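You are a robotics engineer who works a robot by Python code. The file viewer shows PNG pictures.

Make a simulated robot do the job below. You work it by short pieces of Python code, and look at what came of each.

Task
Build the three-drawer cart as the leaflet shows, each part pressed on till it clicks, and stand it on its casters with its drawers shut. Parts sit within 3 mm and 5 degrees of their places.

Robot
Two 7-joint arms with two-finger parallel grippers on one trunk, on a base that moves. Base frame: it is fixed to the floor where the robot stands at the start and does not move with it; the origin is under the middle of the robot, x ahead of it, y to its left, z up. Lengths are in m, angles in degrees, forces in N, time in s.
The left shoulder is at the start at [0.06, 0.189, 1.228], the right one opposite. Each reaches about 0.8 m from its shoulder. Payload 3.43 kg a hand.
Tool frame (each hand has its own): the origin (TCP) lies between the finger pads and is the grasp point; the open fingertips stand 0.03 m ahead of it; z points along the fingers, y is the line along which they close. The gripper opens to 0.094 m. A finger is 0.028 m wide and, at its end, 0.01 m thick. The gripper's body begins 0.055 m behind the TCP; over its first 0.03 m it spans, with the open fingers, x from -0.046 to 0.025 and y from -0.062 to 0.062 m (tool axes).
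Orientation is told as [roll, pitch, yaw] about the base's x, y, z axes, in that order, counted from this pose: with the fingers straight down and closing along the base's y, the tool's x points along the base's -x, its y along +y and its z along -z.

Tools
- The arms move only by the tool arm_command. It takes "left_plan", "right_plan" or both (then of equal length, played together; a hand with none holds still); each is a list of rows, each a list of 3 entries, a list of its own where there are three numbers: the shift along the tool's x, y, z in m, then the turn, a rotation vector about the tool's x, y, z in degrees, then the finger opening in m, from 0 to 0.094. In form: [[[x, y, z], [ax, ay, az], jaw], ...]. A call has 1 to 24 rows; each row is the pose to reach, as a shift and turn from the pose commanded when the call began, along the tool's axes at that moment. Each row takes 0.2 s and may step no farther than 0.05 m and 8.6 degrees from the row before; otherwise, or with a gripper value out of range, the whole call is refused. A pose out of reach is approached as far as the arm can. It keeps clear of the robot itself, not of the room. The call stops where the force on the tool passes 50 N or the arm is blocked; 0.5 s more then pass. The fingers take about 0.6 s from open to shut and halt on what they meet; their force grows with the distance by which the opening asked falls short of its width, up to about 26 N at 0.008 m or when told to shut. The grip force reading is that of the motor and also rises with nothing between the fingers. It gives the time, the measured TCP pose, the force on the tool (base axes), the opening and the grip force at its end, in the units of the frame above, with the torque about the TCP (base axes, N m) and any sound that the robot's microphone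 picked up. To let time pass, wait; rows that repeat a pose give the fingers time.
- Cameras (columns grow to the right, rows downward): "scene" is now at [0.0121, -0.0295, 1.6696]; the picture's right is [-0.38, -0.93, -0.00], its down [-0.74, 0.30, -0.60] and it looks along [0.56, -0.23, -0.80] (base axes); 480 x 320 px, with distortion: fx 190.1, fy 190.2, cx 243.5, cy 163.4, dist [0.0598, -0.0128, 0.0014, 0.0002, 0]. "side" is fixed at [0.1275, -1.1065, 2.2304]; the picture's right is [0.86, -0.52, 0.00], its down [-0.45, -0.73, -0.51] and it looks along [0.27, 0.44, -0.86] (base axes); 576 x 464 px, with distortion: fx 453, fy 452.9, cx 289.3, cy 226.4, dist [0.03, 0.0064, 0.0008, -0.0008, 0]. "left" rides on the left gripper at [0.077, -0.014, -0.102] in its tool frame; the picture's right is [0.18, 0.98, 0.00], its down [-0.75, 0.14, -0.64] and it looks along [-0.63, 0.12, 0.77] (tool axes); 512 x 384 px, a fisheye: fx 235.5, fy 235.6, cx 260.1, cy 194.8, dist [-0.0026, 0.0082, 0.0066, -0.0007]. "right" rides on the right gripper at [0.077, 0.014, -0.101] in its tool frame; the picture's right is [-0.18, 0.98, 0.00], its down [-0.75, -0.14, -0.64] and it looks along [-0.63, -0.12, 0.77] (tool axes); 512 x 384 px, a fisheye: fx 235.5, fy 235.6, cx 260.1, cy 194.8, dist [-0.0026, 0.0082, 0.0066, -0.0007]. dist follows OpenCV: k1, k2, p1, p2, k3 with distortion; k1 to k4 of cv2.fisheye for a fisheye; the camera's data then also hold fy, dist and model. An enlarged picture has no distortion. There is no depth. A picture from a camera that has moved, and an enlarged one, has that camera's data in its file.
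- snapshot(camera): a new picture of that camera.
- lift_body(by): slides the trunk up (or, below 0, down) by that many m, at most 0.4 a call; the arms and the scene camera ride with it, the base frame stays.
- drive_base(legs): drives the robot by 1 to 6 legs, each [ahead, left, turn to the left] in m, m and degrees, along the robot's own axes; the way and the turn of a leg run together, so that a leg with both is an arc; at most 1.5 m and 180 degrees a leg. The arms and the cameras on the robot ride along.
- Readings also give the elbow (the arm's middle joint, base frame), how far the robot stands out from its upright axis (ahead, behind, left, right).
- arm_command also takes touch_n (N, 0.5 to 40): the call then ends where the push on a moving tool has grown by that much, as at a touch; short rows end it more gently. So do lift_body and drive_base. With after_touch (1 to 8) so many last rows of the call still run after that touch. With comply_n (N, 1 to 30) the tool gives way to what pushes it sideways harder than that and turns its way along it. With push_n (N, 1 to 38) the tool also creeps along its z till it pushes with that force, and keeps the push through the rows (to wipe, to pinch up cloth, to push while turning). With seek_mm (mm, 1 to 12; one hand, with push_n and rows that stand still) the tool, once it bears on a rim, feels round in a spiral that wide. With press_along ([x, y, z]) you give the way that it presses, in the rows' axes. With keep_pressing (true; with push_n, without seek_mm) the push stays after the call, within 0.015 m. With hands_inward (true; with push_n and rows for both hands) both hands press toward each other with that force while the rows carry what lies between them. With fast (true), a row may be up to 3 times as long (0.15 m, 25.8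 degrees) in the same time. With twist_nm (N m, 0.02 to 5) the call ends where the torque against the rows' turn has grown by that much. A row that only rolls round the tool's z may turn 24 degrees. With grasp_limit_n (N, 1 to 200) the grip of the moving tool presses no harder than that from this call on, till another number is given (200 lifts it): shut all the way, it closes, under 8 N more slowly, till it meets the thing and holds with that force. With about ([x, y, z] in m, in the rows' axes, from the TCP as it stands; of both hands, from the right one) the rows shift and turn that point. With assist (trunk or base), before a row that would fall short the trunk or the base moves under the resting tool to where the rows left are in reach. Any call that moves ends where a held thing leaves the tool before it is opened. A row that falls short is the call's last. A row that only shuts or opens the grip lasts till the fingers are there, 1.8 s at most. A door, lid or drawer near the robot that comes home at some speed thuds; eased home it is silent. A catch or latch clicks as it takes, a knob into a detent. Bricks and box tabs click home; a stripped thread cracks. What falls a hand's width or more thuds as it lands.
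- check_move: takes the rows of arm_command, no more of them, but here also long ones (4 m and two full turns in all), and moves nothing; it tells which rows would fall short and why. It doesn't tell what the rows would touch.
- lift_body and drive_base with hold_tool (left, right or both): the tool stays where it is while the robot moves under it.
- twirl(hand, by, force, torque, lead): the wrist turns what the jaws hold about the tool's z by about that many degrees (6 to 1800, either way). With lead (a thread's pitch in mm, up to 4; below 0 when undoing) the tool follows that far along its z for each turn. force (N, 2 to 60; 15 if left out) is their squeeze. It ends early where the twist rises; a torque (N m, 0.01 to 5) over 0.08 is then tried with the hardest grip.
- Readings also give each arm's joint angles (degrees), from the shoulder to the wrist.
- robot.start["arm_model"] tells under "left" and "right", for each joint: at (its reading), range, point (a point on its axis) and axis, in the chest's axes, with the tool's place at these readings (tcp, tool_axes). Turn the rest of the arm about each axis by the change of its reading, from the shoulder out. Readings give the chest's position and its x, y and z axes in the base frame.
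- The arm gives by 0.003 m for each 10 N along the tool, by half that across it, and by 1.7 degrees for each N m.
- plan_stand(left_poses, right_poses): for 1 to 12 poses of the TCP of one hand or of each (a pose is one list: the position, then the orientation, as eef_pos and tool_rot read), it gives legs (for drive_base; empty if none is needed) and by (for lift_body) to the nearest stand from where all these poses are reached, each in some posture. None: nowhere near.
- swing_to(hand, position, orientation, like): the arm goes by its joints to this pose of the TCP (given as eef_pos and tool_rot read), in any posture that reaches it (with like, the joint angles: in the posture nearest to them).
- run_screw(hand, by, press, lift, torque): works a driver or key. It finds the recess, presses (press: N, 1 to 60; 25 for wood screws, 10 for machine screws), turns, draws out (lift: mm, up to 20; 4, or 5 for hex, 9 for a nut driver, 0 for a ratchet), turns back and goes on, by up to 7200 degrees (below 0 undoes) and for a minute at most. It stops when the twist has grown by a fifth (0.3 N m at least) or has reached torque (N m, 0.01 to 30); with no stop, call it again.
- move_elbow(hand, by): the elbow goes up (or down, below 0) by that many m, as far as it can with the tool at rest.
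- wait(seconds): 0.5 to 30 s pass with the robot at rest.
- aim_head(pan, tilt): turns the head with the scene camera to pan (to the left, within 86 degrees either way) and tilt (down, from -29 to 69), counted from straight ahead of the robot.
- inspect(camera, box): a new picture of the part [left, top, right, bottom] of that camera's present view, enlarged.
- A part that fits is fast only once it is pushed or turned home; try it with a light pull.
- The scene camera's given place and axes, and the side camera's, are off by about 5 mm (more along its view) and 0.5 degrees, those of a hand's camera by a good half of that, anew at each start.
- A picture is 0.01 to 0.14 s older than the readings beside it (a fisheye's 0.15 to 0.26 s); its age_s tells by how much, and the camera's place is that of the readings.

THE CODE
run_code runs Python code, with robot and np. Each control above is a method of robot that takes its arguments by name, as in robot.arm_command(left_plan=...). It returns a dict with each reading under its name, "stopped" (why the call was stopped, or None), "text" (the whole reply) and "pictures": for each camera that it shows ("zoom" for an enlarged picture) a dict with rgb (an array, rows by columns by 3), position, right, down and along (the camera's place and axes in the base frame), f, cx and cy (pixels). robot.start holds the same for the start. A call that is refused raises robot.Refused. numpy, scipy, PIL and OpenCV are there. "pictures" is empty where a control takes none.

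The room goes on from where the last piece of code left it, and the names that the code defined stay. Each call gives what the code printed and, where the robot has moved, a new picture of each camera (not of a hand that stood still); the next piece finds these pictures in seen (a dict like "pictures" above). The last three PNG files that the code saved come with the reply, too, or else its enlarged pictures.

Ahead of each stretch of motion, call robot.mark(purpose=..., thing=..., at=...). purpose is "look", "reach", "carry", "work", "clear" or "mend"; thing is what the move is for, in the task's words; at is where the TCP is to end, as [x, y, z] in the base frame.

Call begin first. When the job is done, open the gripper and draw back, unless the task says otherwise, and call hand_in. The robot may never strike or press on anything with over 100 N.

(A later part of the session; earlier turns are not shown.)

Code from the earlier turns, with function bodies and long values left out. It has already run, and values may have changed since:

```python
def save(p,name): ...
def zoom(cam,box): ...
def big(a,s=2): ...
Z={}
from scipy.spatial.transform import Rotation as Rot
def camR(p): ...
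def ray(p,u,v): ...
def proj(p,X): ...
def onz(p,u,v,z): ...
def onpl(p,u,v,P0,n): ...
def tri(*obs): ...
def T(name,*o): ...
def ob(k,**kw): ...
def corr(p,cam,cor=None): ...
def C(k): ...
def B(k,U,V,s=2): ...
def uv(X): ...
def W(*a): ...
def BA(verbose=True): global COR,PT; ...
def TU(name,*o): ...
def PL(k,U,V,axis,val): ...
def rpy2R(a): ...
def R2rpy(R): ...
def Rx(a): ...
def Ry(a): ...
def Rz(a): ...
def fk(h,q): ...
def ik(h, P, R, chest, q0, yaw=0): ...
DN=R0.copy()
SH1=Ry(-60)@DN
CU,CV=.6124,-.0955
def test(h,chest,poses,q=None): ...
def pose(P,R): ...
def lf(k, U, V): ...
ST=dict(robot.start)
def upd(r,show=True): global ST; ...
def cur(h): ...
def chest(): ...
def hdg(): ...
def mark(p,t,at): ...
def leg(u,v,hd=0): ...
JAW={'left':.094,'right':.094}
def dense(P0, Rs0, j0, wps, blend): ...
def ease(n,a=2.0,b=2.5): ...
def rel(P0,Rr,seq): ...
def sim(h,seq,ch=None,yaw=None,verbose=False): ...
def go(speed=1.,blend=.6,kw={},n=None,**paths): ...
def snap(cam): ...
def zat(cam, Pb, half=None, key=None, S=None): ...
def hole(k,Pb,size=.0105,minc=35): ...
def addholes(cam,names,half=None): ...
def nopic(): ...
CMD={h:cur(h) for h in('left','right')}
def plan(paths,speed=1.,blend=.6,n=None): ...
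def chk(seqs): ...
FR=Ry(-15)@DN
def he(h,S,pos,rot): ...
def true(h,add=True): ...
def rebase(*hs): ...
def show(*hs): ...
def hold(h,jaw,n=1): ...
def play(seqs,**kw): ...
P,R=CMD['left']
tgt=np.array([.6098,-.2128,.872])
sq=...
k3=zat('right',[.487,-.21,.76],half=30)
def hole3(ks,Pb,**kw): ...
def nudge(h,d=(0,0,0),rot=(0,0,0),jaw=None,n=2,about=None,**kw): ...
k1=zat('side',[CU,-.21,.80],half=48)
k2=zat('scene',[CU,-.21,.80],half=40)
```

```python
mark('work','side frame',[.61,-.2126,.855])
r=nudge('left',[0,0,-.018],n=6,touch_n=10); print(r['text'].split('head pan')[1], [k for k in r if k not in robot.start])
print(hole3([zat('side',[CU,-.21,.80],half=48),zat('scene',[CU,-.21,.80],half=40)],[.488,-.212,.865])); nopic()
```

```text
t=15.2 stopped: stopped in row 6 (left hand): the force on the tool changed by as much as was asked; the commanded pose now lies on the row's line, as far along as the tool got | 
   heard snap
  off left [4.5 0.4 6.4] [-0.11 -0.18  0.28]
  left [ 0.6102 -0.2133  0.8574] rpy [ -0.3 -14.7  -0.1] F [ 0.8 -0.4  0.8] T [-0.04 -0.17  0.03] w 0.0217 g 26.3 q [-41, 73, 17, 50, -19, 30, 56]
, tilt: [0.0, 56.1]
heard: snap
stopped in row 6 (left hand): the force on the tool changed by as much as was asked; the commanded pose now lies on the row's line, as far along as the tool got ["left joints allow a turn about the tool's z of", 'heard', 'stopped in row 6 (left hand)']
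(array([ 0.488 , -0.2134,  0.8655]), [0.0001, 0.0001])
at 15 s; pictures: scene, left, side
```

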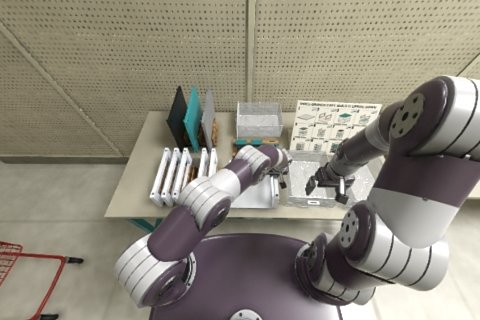

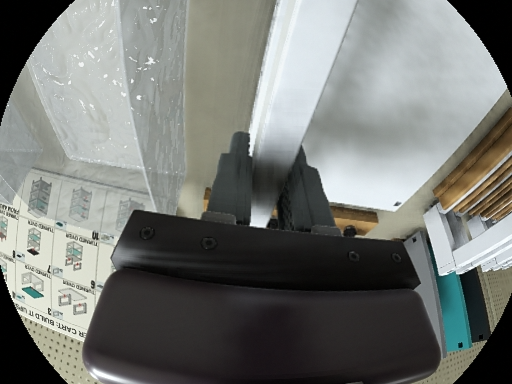

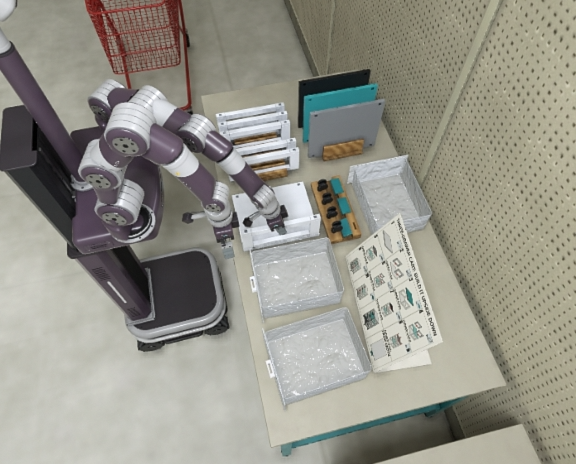

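```python
r=nudge('left',[0,0,-.012],n=5,touch_n=25)
k1=zat('side',[CU,-.21,.80],half=48)
print(hole3([k1,zat('scene',[CU,-.21,.80],half=40)],[.488,-.212,.863]),hole3([k1],[.738,-.212,.863])); save(big(Z[k1]['rgb']),'a.png')
k3=zat('right',[.487,-.21,.76],half=22); save(big(Z[k3]['rgb'],1.5),'c.png')
```

```text
t=16.5 stopped: None | 
  off left [-0.4 -1.1 11.7] [-0.13 -0.29 -0.01]
  left [ 0.6098 -0.2145  0.8571] rpy [ -0.4 -15.   -0.1] F [-2.   2.8 22.5] T [0.1  0.12 0.02] w 0.0218 g 26.8 q [-41, 74, 17, 49, -18, 30, 55]
(array([ 0.488 , -0.2134,  0.8653]), [0.0001, 0.0001]) (array([ 0.7385, -0.2124,  0.863 ]), 'one view')
at 17 s; pictures: scene, side, a.png, c.png
```

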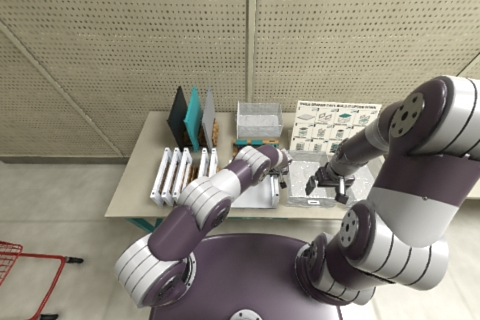

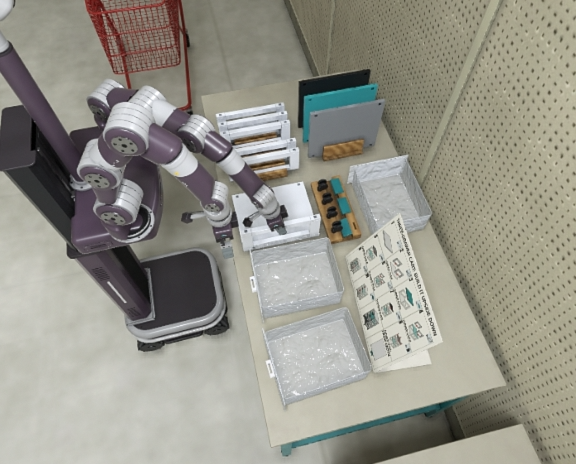

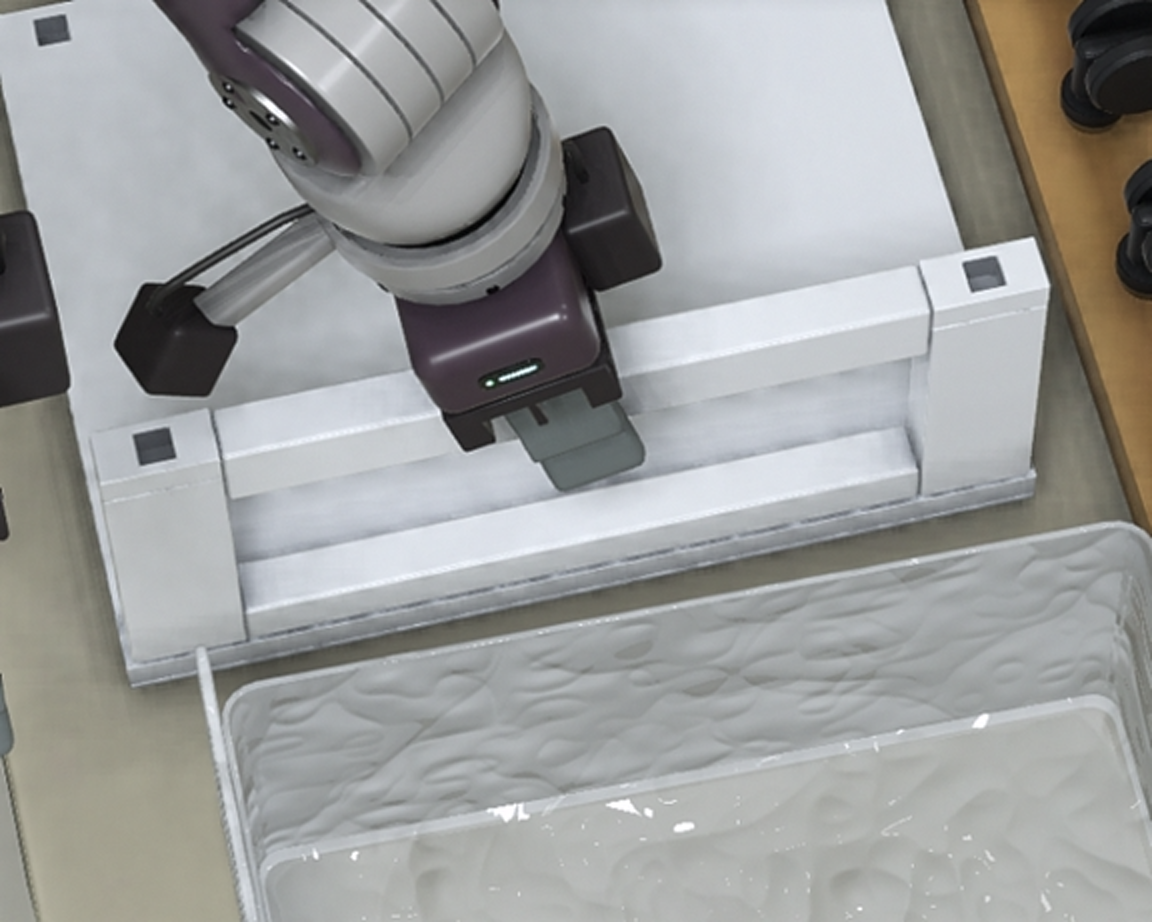

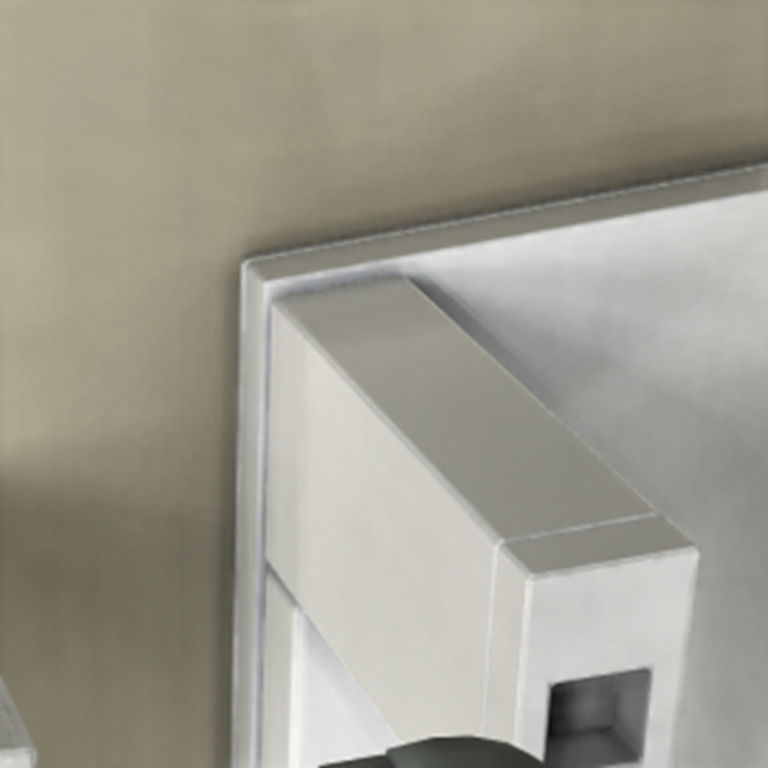

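```python
r=nudge('left',[0,0,.017],n=3)
k3=zat('right',[.487,-.21,.76],half=22); save(big(Z[k3]['rgb'],1.5),'c.png')
print(hole3([zat('side',[CU,-.21,.80],half=48),zat('scene',[CU,-.21,.80],half=40)],[.488,-.212,.867]))
```

```text
t=17.5 stopped: None | 
  off left [-1.6  1.8 -2.5] [-0.19  0.01 -0.01]
  left [ 0.6086 -0.2116  0.8599] rpy [ -0.5 -14.7  -0.1] F [ 0.3  0.1 -2.3] T [-0.16 -0.05  0.04] w 0.0217 g 26.5 q [-41, 71, 18, 51, -19, 29, 56]
(array([ 0.4871, -0.2108,  0.8689]), [0.0001, 0.0001])
at 18 s; pictures: scene, left, side, c.png
```

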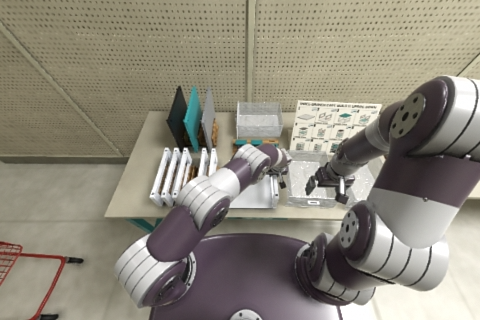

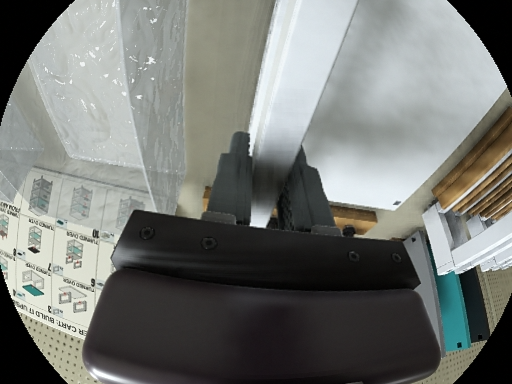

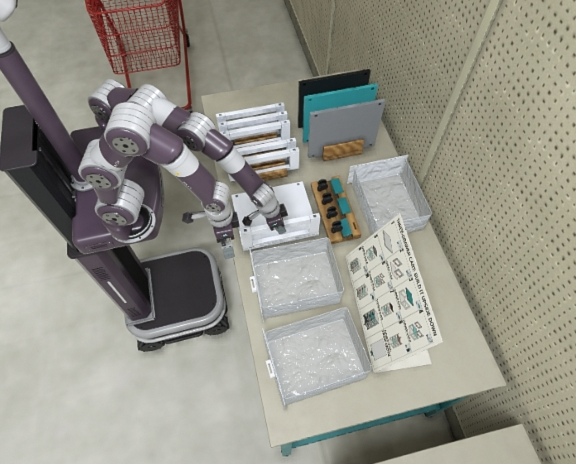

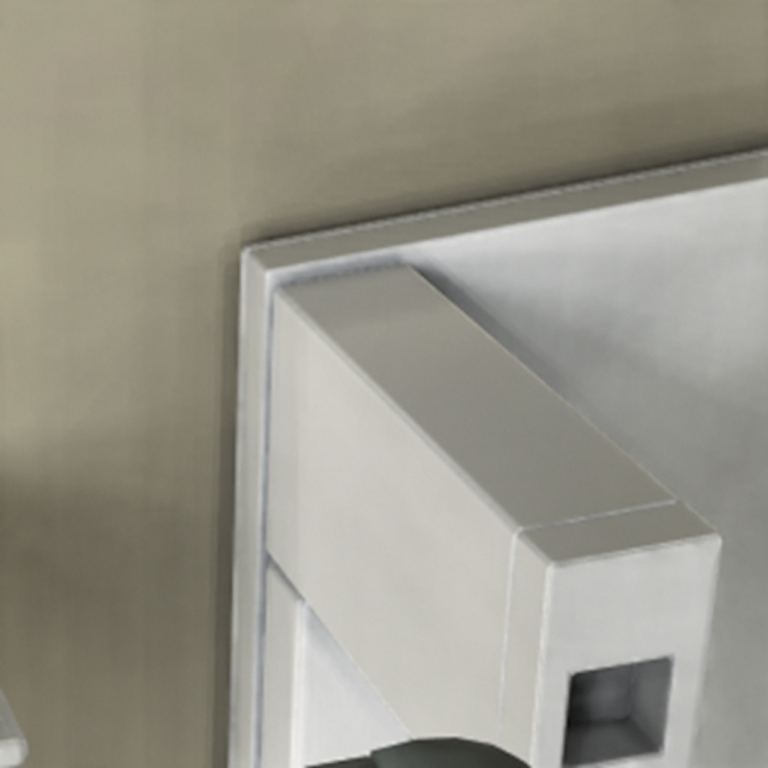

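```python
P,R=CMD['left']
mark('clear','side frame',P+[0,0,.06])
play({'left':[(P+[0,0,-.003],R,0.),(P+[0,0,-.005],R,0.),(P+[0,0,-.005],R,.042)]})
FU=.617; FV=[.1049+.05*i for i in range(6)]
FR=Ry(-5)@DN
mark('reach','side frame',[FU,FV[3],.856])
P,R=CMD['left']
sq=plan({'left':[(P+[0,0,.075],R,.042),([FU,FV[3]-.002,.935],FR,.04),([FU,FV[3]-.002,.897],FR,.04)]},speed=.9,blend=.5)
sim('left',sq['left']); play(sq); show('left')
k1=zat('side',[CU,-.11,.80],half=52); k2=zat('scene',[CU,-.11,.80],half=44)
for n in('hFL','hBL'): print(n,hole3([k1,k2],uv(PT[n])))
for u_ in(.4875,.7375): print(hole3([k1,k2],[u_,-.212,.865]))
nopic()
```

```text
t=18.4 stopped: None | 
  off left [-1.6  0.2 -0.4] [ 0.23 -0.17 -0.34]
 sim left 15 rows, worst 0.0 end q [ 16.  54.  24.  74.   3.  24. -20.]
t=22.4 stopped: None | 
  off left [ 0.7 -0.4  0.7] [ 0.27 -0.15  0.07]
  left [0.6177 0.2525 0.8977] rpy [ 0.3 -5.2  0. ] F [ 0.7 -0.5 -1.2] T [-0.01 -0.    0.02] w 0.0401 g 0.1 q [16, 53, 25, 74, 3, 24, -20]
hFL (array([0.4881, 0.0178, 0.7531]), [0.0001, 0.0001])
hBL (array([0.7381, 0.0169, 0.7534]), [0.0001, 0.0001])
(array([ 0.4872, -0.2122,  0.8654]), [0.0002, 0.0002])
(array([ 0.7372, -0.2129,  0.8657]), [0.0001, 0.0001])
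at 22 s; pictures: scene, left, side
```

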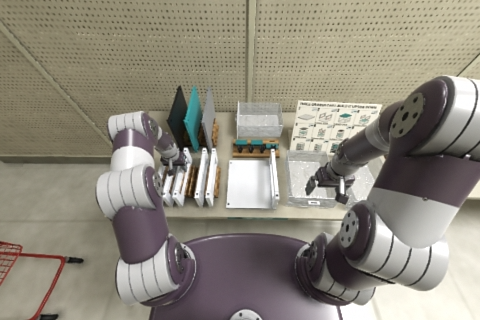

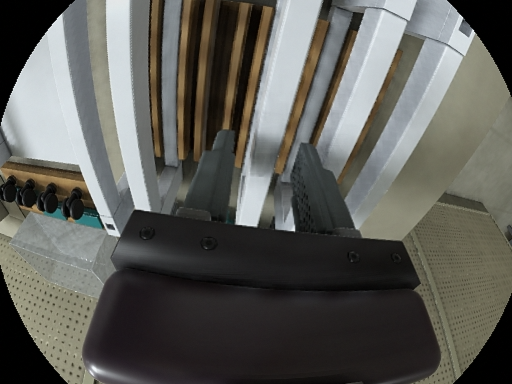

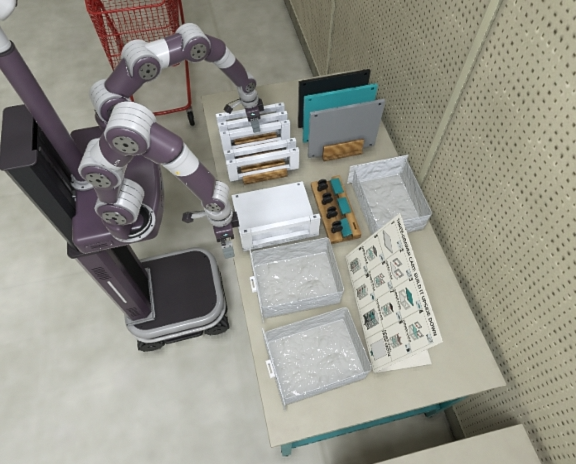

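```python
def move(h,Pt,Rt=None,jaw=None,via=(),speed=.8,blend=.5,**kw):
    # goes to Pt with the standing offset between command and true pose taken out
    P,R=true(h,False); Pc,Rc=CMD[h]; CMD[h]=(P,R)
    sq=plan({h:list(via)+[(Pt,Rt,jaw)]},speed,blend); r=play(sq,**kw); show(h); return r
def fholes(uc,vc,z,yaw=0,half=52):
    ks=[zat('side',[uc,vc,z-.03],half=half),zat('scene',[uc,vc,z-.01],half=44)]
    out=[hole3(ks,[uc+s*.125,vc+s*.125*np.radians(yaw),z]) for s in(-1,1)]
    print('  frame holes',out); return out,ks
move('left',[FU,FV[3],.856],FR,speed=.5)
play({'left':hold('left',0.)}); show('left')
G=true('left',False); o,_=fholes(FU,FV[3],.863)
cen=np.array([FU,FV[3],.863]); off=cen-G[0]; off[1]=0; print('frame top centre from TCP',off)
hL=np.array([.6131,.0174,.8654]); tgt=hL-off+[0,0,.013]
Rt=Rz(-.15)@FR
mark('carry','side frame',hL-off)
P=G[0]
move('left',tgt,Rt,via=[(P+[0,0,.05],FR),(P+[0,0,.145],FR),([.615,.045,1.0],FR),(tgt+[0,0,.04],Rt)],speed=.85)
o,ks=fholes(*hL[:2],hL[2]+.013); save(big(Z[ks[0]]['rgb']),'a.png')
```

```text
t=23.7 stopped: None | 
  off left [-1.2  0.6 -0.7] [0.06 0.13 0.08]
  left [0.6158 0.2555 0.8553] rpy [ 0.1 -4.9  0.1] F [0.3 0.5 0.3] T [ 0.01 -0.04 -0.01] w 0.0401 g 0.1 q [16, 60, 25, 68, 4, 22, -20]
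t=24.2 stopped: None | 
  off left [-0.8  1.2 -1.7] [-0.42  0.15 -0.  ]
  left [0.6162 0.2561 0.8543] rpy [-0.4 -4.8  0. ] F [ 1.2  0.5 -0.4] T [ 0.02 -0.02 -0.02] w 0.0217 g 26.3 q [17, 60, 25, 68, 5, 22, -22]
  frame holes [(array([0.4919, 0.2556, 0.863 ]), [0.0001, 0.0001]), (array([0.7418, 0.255 , 0.8632]), [0.0, 0.0])]
frame top centre from TCP [0.0008 0.     0.0087]
t=28.0 stopped: None | 
  off left [-1.2 -2.9  1.6] [ 0.3   0.19 -0.25]
  left [0.6111 0.0145 0.8713] rpy [ 0.3 -4.8 -0.4] F [-0.  -0.5 -0.6] T [0.01 0.   0.01] w 0.0216 g 26.1 q [-15, 55, 27, 72, -4, 21, 18]
  frame holes [(array([0.4881, 0.0164, 0.8789]), [0.0001, 0.0001]), (array([0.7382, 0.0149, 0.8784]), 'one view')]
at 28 s; pictures: scene, left, side, a.png
```

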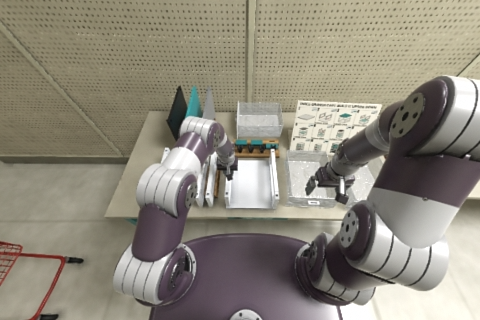

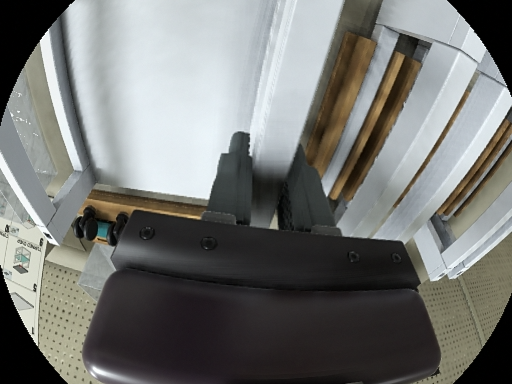

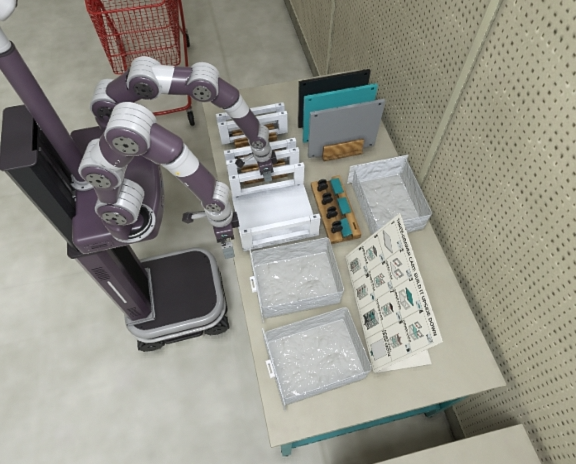

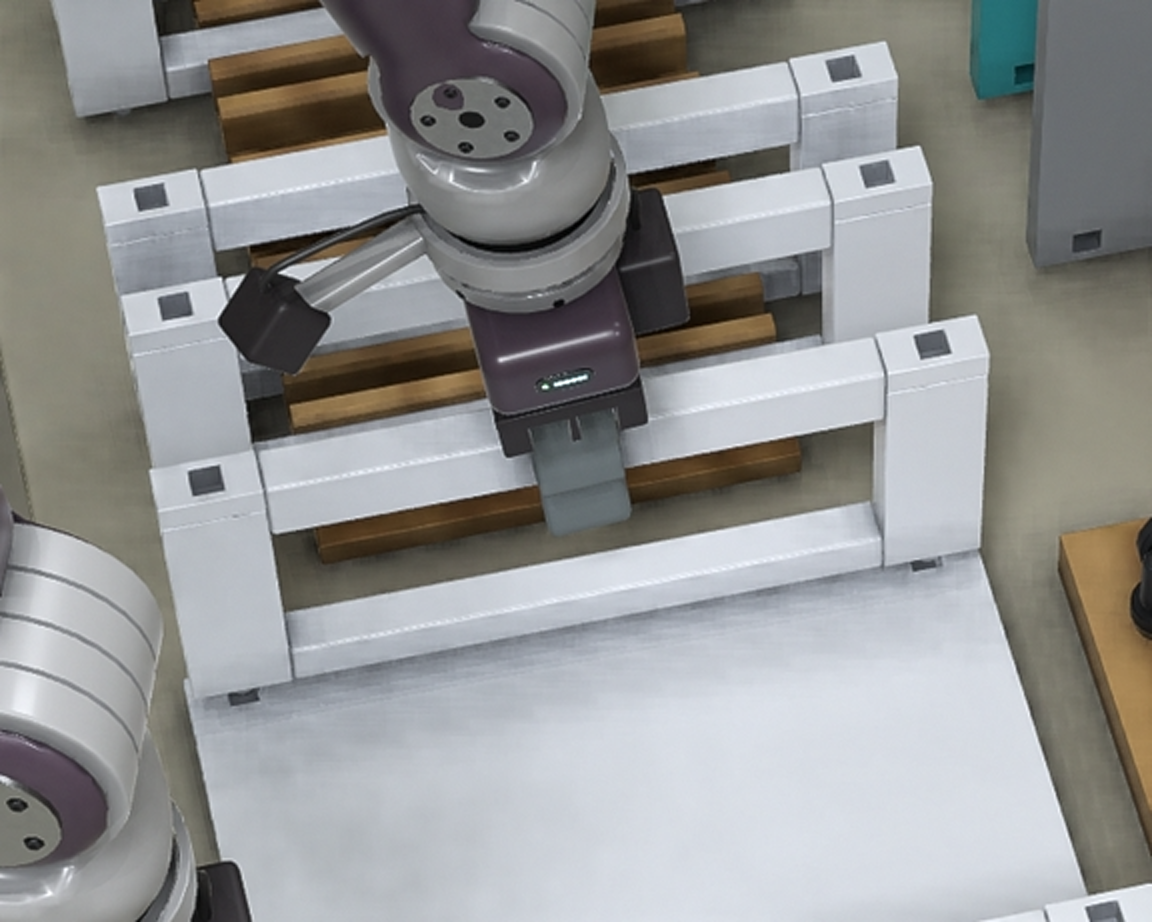

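```python
def press(h,d,rot,depth,touch=15,first=.003,step=.004):
    P,R=CMD[h]; R2=Rot.from_rotvec(np.radians(rot)).as_matrix()@R; d=np.array([d[0],d[1],0.])
    seq=[(P+d-[0,0,z],R2,JAW[h]) for z in np.r_[np.arange(first,depth,step),depth]]
    r=play({h:seq},touch_n=touch); show(h); return r
mark('work','side frame',hL-off)
r=press('left',[0,.0013],[-.1,0,.15],.024)
o,ks=fholes(*hL)
nopic()
```

```text
t=29.9 stopped: stopped in row 7 (left hand): the force on the tool changed by as much as was asked; the commanded pose now lies on the row's line, as far along as the tool got | 
   heard snap
  off left [ 0.1  0.4 11.5] [ 0.48  0.11 -0.32]
  left [0.6124 0.0191 0.8572] rpy [ 0.4 -4.9 -0.4] F [ 0.8 -0.4  1.1] T [-0.13 -0.02 -0.03] w 0.0216 g 25.3 q [-14, 57, 27, 71, -4, 20, 17]
  frame holes [(array([0.4888, 0.0192, 0.8653]), [0.0001, 0.0001]), (array([0.7387, 0.0178, 0.8654]), 'one view')]
at 30 s; pictures: scene, left, side
```

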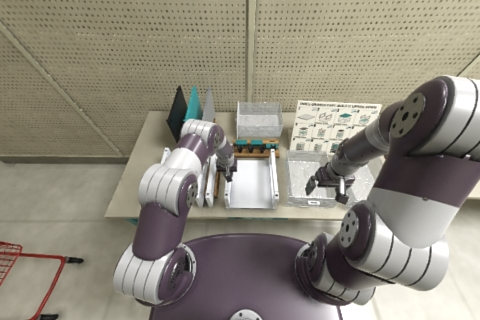

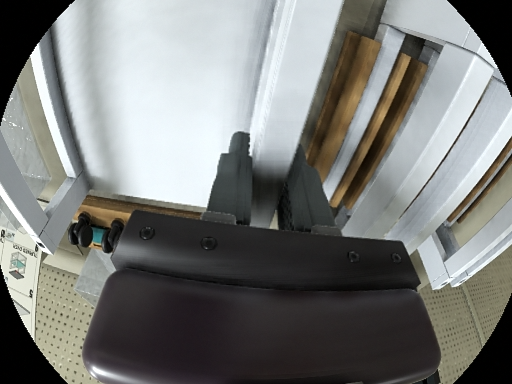

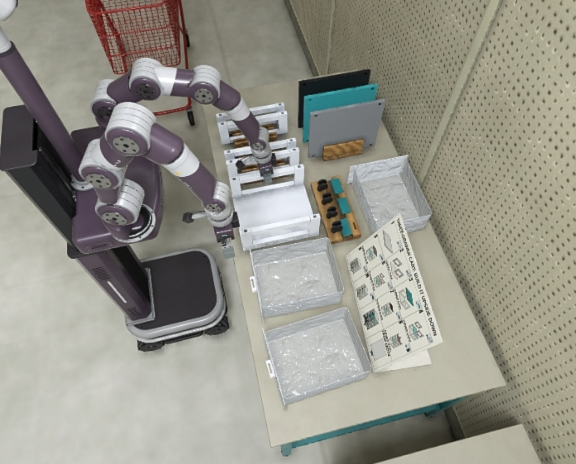

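```python
BOX={'table':([.428,-.88,.70],[1.18,.62,.741]),'wall':([1.19,-2,0],[1.4,2,2.5]),'frack':([.53,.07,.74],[.705,.39,.787]),'srack':([.88,.11,.74],[1.035,.35,.82]),
 'grey':([.811,.137,.75],[1.102,.158,1.002]),'teal':([.811,.222,.75],[1.102,.243,1.002]),'black':([.811,.307,.75],[1.102,.328,1.002]),
 'tray':([.783,-.267,.74],[.905,.0,.815]),'d3':([.932,-.295,.74],[1.172,.01,.85]),'d1':([.465,-.51,.74],[.77,-.266,.85]),'d2':([.45,-.80,.74],[.78,-.53,.85]),
 'cart':([.468,-.223,.74],[.758,.029,.866])}
for i in (0,1,4,5): BOX['f%d'%i]=([.473,FV[i]-.011,.74],[.761,FV[i]+.011,.864])
for i,f in enumerate(np.linspace(0,.9,10)): BOX['leaf%d'%i]=([.80+.15*f,-.78,.74],[1.02,-.33,.743+.262*(f+.1)])
def grid(lo,hi,st=.015):
    g=np.array(np.meshgrid(*[np.linspace(a,b,max(2,int(np.ceil((b-a)/st))+1)) for a,b in zip(lo,hi)],indexing='ij')).reshape(3,-1).T
    return g[((np.abs(g-lo)<1e-9)|(np.abs(g-hi)<1e-9)).any(1)]
def gpts(h,jaw):
    cy=-.014 if h=='left' else .014
    return {'finger':np.r_[grid([-.014,jaw/2,0.0],[.014,jaw/2+.010,.03]),grid([-.014,-jaw/2-.010,0.0],[.014,-jaw/2,.03]),grid([-.015,jaw/2,-.055],[.015,jaw/2+.016,0.0]),grid([-.015,-jaw/2-.016,-.055],[.015,-jaw/2,0.0])],
      'body':np.r_[grid([-.025,-.058,-.11],[.025,.058,-.055]),grid([-.047,-.03,-.12],[-.02,.03,-.07])],'cam':grid([.058,cy-.018,-.125],[.10,cy+.018,-.085])}
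def bdist(X,b):
    lo,hi=np.array(b[0]),np.array(b[1]); d=np.maximum(lo-X,X-hi); return np.linalg.norm(np.maximum(d,0),axis=1)+np.minimum(d.max(1),0)
def clear(h,seq,held=None,skip=(),ch=None,yaw=None,lim=.025,q0=None):
    q=np.array(ST[h+'_joint angles'] if q0 is None else q0,float); ch=chest() if ch is None else np.array(ch); yaw=hdg() if yaw is None else yaw; res={}; worst=0; Q=[]
    for i,(P,R,j) in enumerate(seq):
        q,e=ik(h,P,R,ch,q,yaw); worst=max(worst,e); Q.append(q); a=fk(h,q)[2]@Rz(yaw).T+ch
        parts={k:(v@R.T+P,0) for k,v in gpts(h,j).items()}
        if held is not None: parts['held']=(held@R.T+P,0)
        parts['wrist']=(np.linspace(a[5],P-R[:,2]*.12,6),.043); parts['fore']=(np.linspace(a[3],a[5],16),.047); parts['upper']=(np.r_[np.linspace(a[1],a[2],8),np.linspace(a[2],a[3],8)],.065)
        for pn,(X,rad) in parts.items():
            for bn,b in BOX.items():
                if bn in skip: continue
                d=bdist(X,b).min()-rad
                if d<res.get((pn,bn),(lim,))[0]: res[(pn,bn)]=(round(float(d),3),i)
            if pn!='upper':
                Xl=(X-ch)@Rz(yaw); d=bdist(Xl,([-.25,-.25,-.21],[.15,.25,-.095])).min()-rad
                if d<res.get((pn,'chest'),(lim,))[0]: res[(pn,'chest')]=(round(float(d),3),i)
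    Q=np.array(Q); print(' clear',h,len(seq),'rows; ik',round(worst,1),'end q',q.round(0),'min|q6|',np.abs(Q[:,5]).min().round(0),'max dq',np.abs(np.diff(Q,axis=0)).max().round(0) if len(Q)>1 else 0,res); return q
P,R=CMD['left']
mark('clear','side frame',P+[0,0,.07])
play({'left':hold('left',.042)})
GT=np.array([.833,.229,.876]); pre=GT-SH1[:,2]*.09
sq=plan({'left':[(P+[0,0,.07],R,.042),([.68,.17,.96],Ry(-50)@DN,.042),(pre,SH1,.042),(GT-SH1[:,2]*.065,SH1,.042)]},speed=.9)
clear('left',sq['left']); chk(sq)
ks=[zat('side',[CU,-.10,.84],half=56),zat('scene',[CU,-.10,.86],half=46)]
for a in([.4875,-.212],[.7375,-.212],[.488,.018],[.738,.018]): print(hole3(ks,a+[.8654]))
nopic()
```

```text
t=30.6 stopped: None | 
  off left [-1.   1.7 -2. ] [-0.03  0.03  0.08]
 clear left 13 rows; ik 0.0 end q [ 13.  63.  37.  53. -22. -34.  11.] min|q6| 5.0 max dq 42.0 {('finger', 'cart'): (-0.02, 0), ('finger', 'teal'): (0.007, 12)}
 check: every row is in reach
(array([ 0.487 , -0.211 ,  0.8656]), [0.0002, 0.0002])
(array([ 0.737 , -0.2122,  0.8658]), [0.0001, 0.0001])
(array([0.4881, 0.0189, 0.8655]), [0.0001, 0.0001])
(array([0.7381, 0.018 , 0.8654]), 'one view')
at 31 s; pictures: scene, left, side
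```

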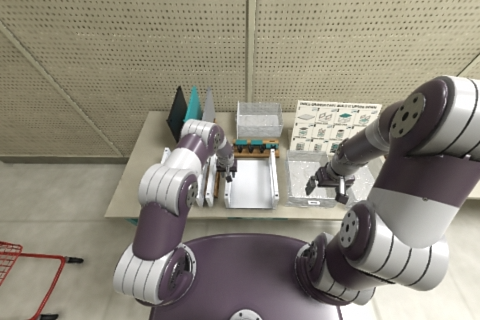

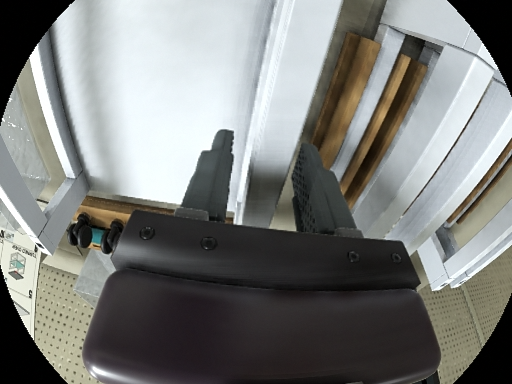

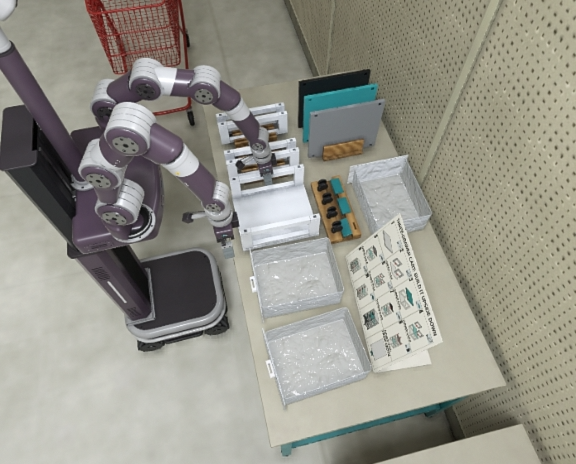

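```python
HOLES=np.array([[.487,-.211],[.737,-.2122],[.4881,.0189],[.7381,.018]])
sq=plan({'left':[(P+[0,.005,.07],R,.042),([.645,.125,.965],Ry(-30)@DN,.042),([.705,.215,.95],SH1,.042),(pre,SH1,.042),(GT-SH1[:,2]*.07,SH1,.042)]},speed=.9)
clear('left',sq['left'])
mark('reach','teal shelf',GT)
play(sq); show('left')
k=zat('left',[.811,.229,.876],half=80); save(big(Z[k]['rgb'],1.5),'a.png')
```

```text
clear left 13 rows; ik 0.0 end q [ 13.  56.  60.  31. -27. -28.  17.] min|q6| 1.0 max dq 17.0 {('finger', 'cart'): (-0.02, 0), ('finger', 'teal'): (0.009, 12)}
t=34.3 stopped: None | 
  off left [-0.5 -2.  -1.4] [-0.28  0.19  0.15]
  left [0.7719 0.227  0.9096] rpy [ -0.6 -59.8   0.6] F [0.1 0.1 0. ] T [-0.01  0.02 -0.02] w 0.0417 g 0.1 q [13, 55, 62, 27, -28, -26, 19]
at 34 s; pictures: scene, left, side, a.png
```

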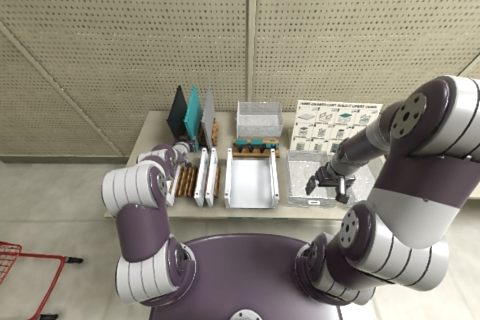

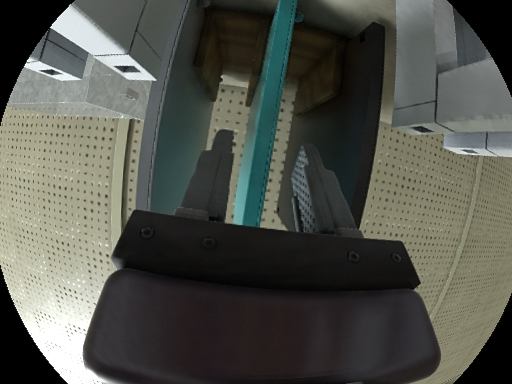

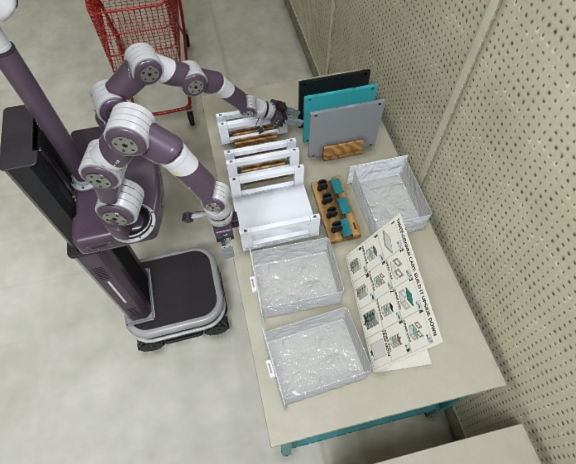

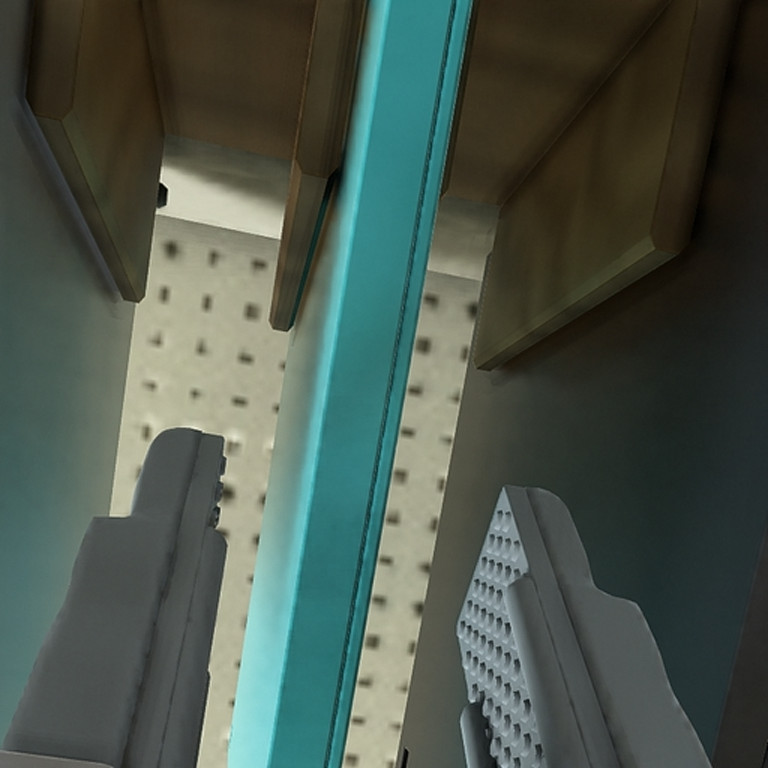

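```python
print([PL(k,U*2/1.5,V*2/1.5,0,.811).round(4) for U,V in[(333,380),(409,380),(273,760),(348,760)]])
move('left',GT,SH1,speed=.5)
play({'left':hold('left',0.)}); show('left')
G=true('left',False)
# shelf pose while it still stands in the rack, from its holes (side view)
k=zat('side',[.95,.229,.90],half=52); save(big(Z[k]['rgb']),'a.png'); kT0=k
```

```text
[array([0.811 , 0.2209, 0.8677]), array([0.811 , 0.2338, 0.8653]), array([0.811 , 0.2209, 0.935 ]), array([0.811 , 0.2345, 0.9331])]
t=35.8 stopped: None | 
  off left [-1.5  1.1 -0.7] [ 0.24 -0.2   0.22]
  left [0.8315 0.2301 0.8753] rpy [  0.5 -60.2  -0.2] F [ 0.1  0.3 -0.4] T [0.02 0.01 0.03] w 0.0417 g 0.1 q [12, 81, 36, 19, -35, -19, 27]
t=36.3 stopped: None | 
  off left [-2.4  0.6 -1.8] [ 0.07 -0.17 -0.03]
  left [0.8306 0.2296 0.8742] rpy [  0.1 -60.2  -0.2] F [-0.4 -0.1 -0.4] T [-0.06 -0.03 -0.04] w 0.0183 g 26.4 q [12, 81, 35, 20, -35, -19, 28]
at 36 s; pictures: scene, left, side, a.png
```

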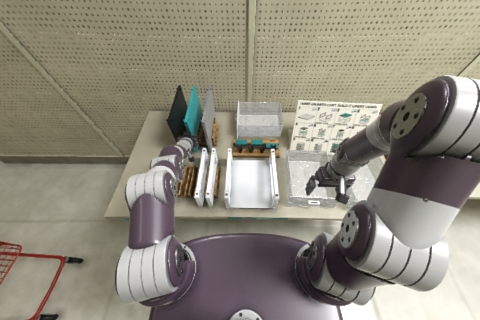

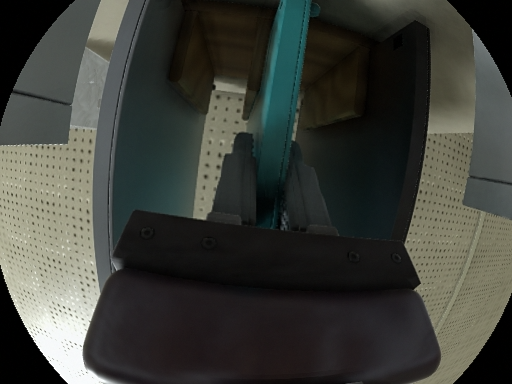

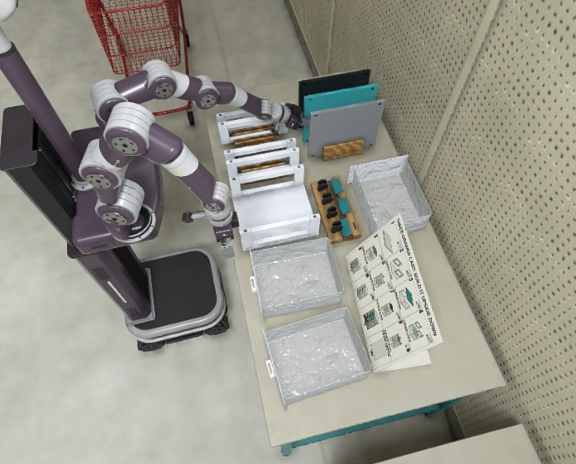

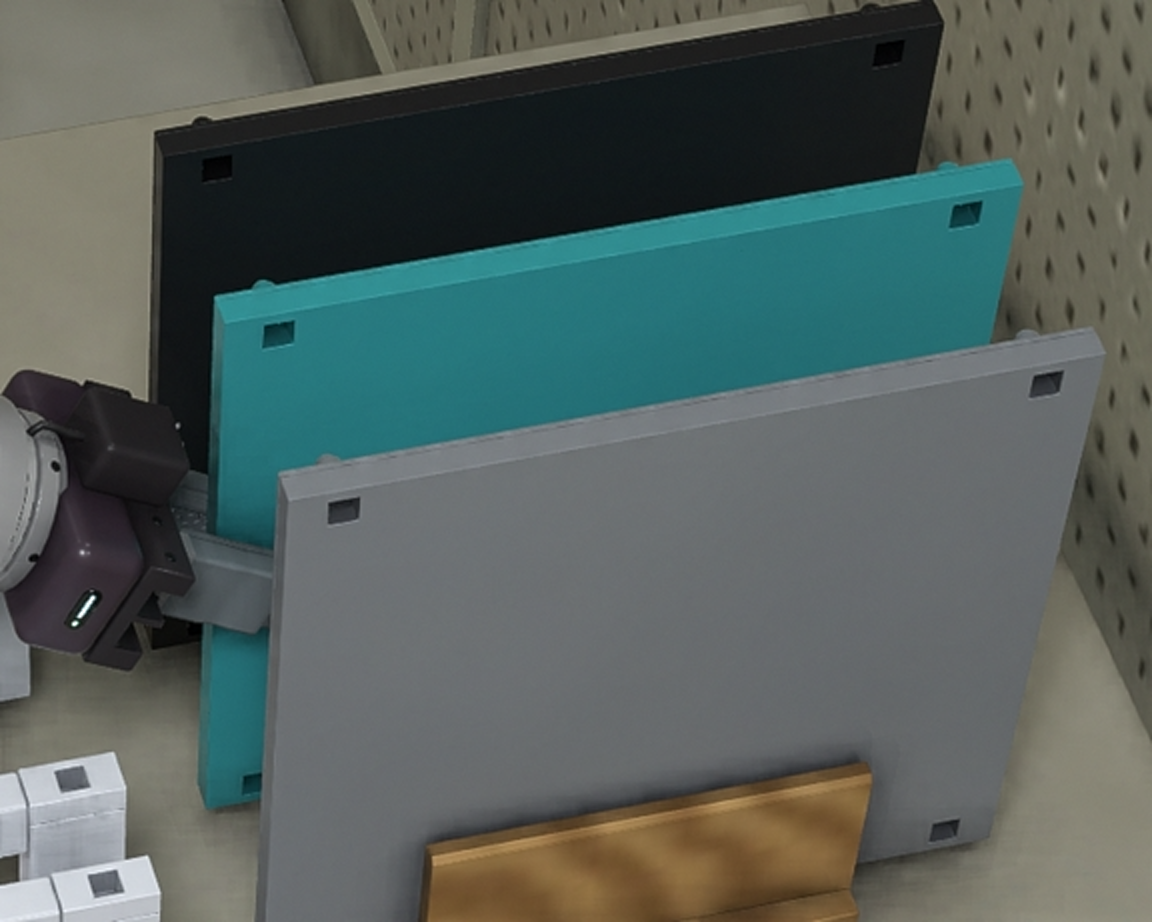

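```python
def heldpts(G,lo,hi): return (grid(lo,hi,.02)-G[0])@G[1]
HS=heldpts(G,[.811,.222,.751],[1.101,.244,1.001]); cS=np.array([.956,.2296,.876]); inS=G[1].T@(cS-G[0])
def shelf_pose(center,roll=-90,yaw=0):
    R=Rz(yaw)@Rx(roll)@G[1]; return np.array(center)-R@inS,R
hc=HOLES.mean(0); hyaw=np.degrees(((HOLES[1]-HOLES[0])+(HOLES[3]-HOLES[2]))[1]/.5); print(hc,hyaw)
end=shelf_pose([*hc,.8654+.007+.02],-90,hyaw)
CMD['left']=true('left',False)
w1=[(G[0]+[0,0,.03],G[1]),(G[0]+[-.015,0,.085],G[1])]
w2=[shelf_pose([.80,.229,1.12],0),shelf_pose([.69,.12,1.14],-35),shelf_pose([.63,-.04,1.04],-80),(end[0]+[0,0,.05],end[1]),end]
sq=plan({'left':w1+w2},speed=.75); clear('left',sq['left'],HS,skip=['teal']); chk(sq); print(end)
mark('carry','teal shelf',end[0]-[0,0,.02])
play(plan({'left':w1},speed=.5)); show('left')
k=zat('side',[.95,.229,.98],half=52); save(big(Z[k]['rgb']),'a.png')
```

```text
[ 0.6125 -0.0966] -0.2406422739549467
 clear left 28 rows; ik 0.0 end q [ -40.   57.   86.   48.   10. -101.   92.] min|q6| 19.0 max dq 11.0 {('body', 'grey'): (0.021, 0), ('held', 'srack'): (-0.032, 0), ('held', 'grey'): (0.004, 11), ('fore', 'chest'): (0.008, 26), ('wrist', 'chest'): (0.017, 23), ('body', 'cart'): (0.016, 27), ('finger', 'cart'): (0.01, 27), ('held', 'cart'): (0.012, 27)}
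 check: every row is in reach
(array([ 0.4871, -0.0978,  0.8924]), array([[-0.501 ,  0.0006,  0.8654],
       [-0.8654,  0.0012, -0.501 ],
       [-0.0013, -1.    , -0.0001]]))
t=38.3 stopped: None | 
  off left [-0.1  1.7  2. ] [-0.01  0.18  0.22]
  left [0.8154 0.2313 0.9612] rpy [  0.1 -60.    0.1] F [-0.2 -0.2 -4. ] T [-0.    0.3   0.03] w 0.0183 g 26.1 q [12, 55, 50, 32, -34, -20, 26]
at 38 s; pictures: scene, left, side, a.png
```

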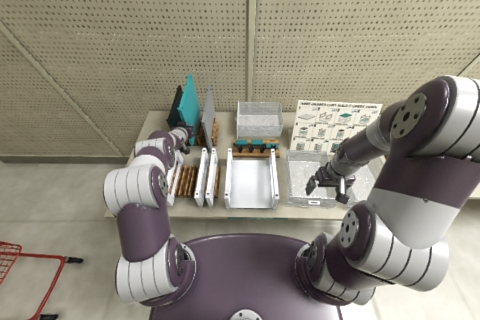

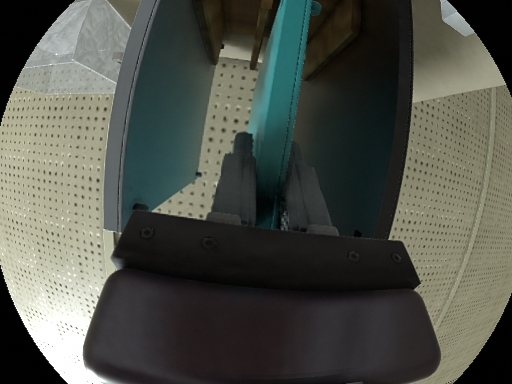

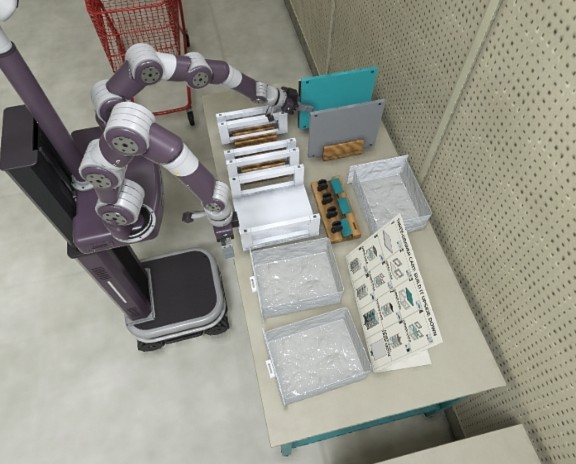

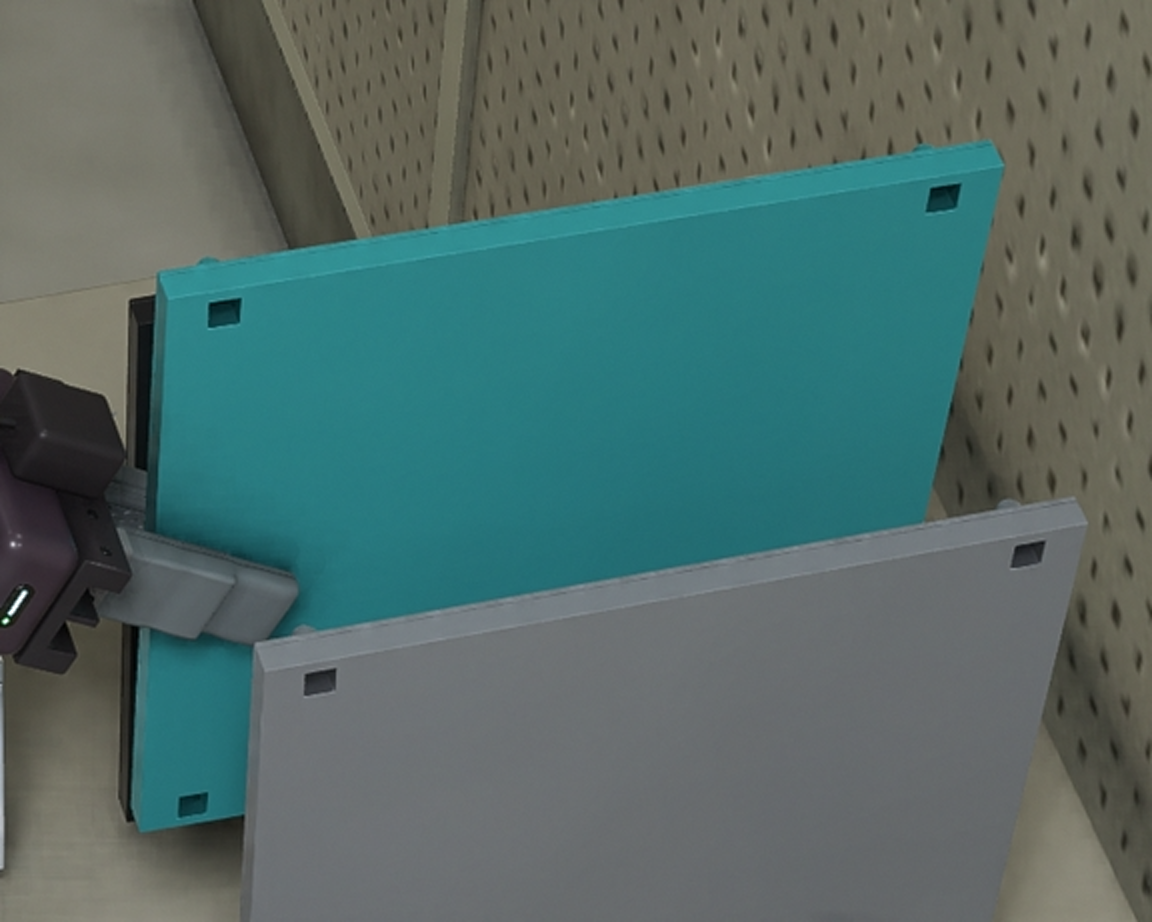

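```python
w2=[shelf_pose([.80,.229,1.135],0),shelf_pose([.67,.13,1.155],-35),shelf_pose([.63,-.04,1.04],-80),(end[0]+[0,0,.05],end[1]),end]
sq=plan({'left':w2},speed=.8); clear('left',sq['left'],HS,skip=['teal'])
play(sq); show('left')
ks=[zat('side',[CU,-.10,.87],half=58),zat('scene',[CU,-.10,.89],half=48)]
def sholes(z,ks,H=None,minc=14):
    out=[]
    for a in (HOLES if H is None else H):
        o=hole3(ks,[*a,z],minc=minc); out.append(o); print('  ',None if o is None else (((o[0]-[*a,z])*1000).round(1),o[1]))
    return out
sholes(.8994,ks)
save(big(Z[ks[0]]['rgb']),'a.png');save(big(Z[ks[1]]['rgb']),'b.png')
```

```text
clear left 25 rows; ik 0.0 end q [ -40.   59.   82.   52.   10. -102.   92.] min|q6| 21.0 max dq 11.0 {('held', 'grey'): (0.019, 8), ('fore', 'chest'): (0.009, 22), ('wrist', 'chest'): (0.017, 20), ('body', 'cart'): (0.016, 24), ('finger', 'cart'): (0.01, 24), ('held', 'cart'): (0.012, 24)}
t=41.4 stopped: None | 
  off left [ 2.1 -0.8  1. ] [-0.11 -0.    0.03]
t=44.7 stopped: None | 
  off left [-1.6 -0.7  1.5] [ 0.11 -0.11 -0.05]
  left [ 0.4855 -0.0985  0.8939] rpy [-90.   -0.2  59.9] F [-0.9  0.  -3. ] T [ 0.02  0.31 -0.03] w 0.0183 g 26.5 q [-40, 60, 81, 51, 9, -103, 92]
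   (array([-6.8, -0.4, -0. ]), 'one view')
   None
   None
   None
at 45 s; pictures: scene, left, side, a.png, b.png
```

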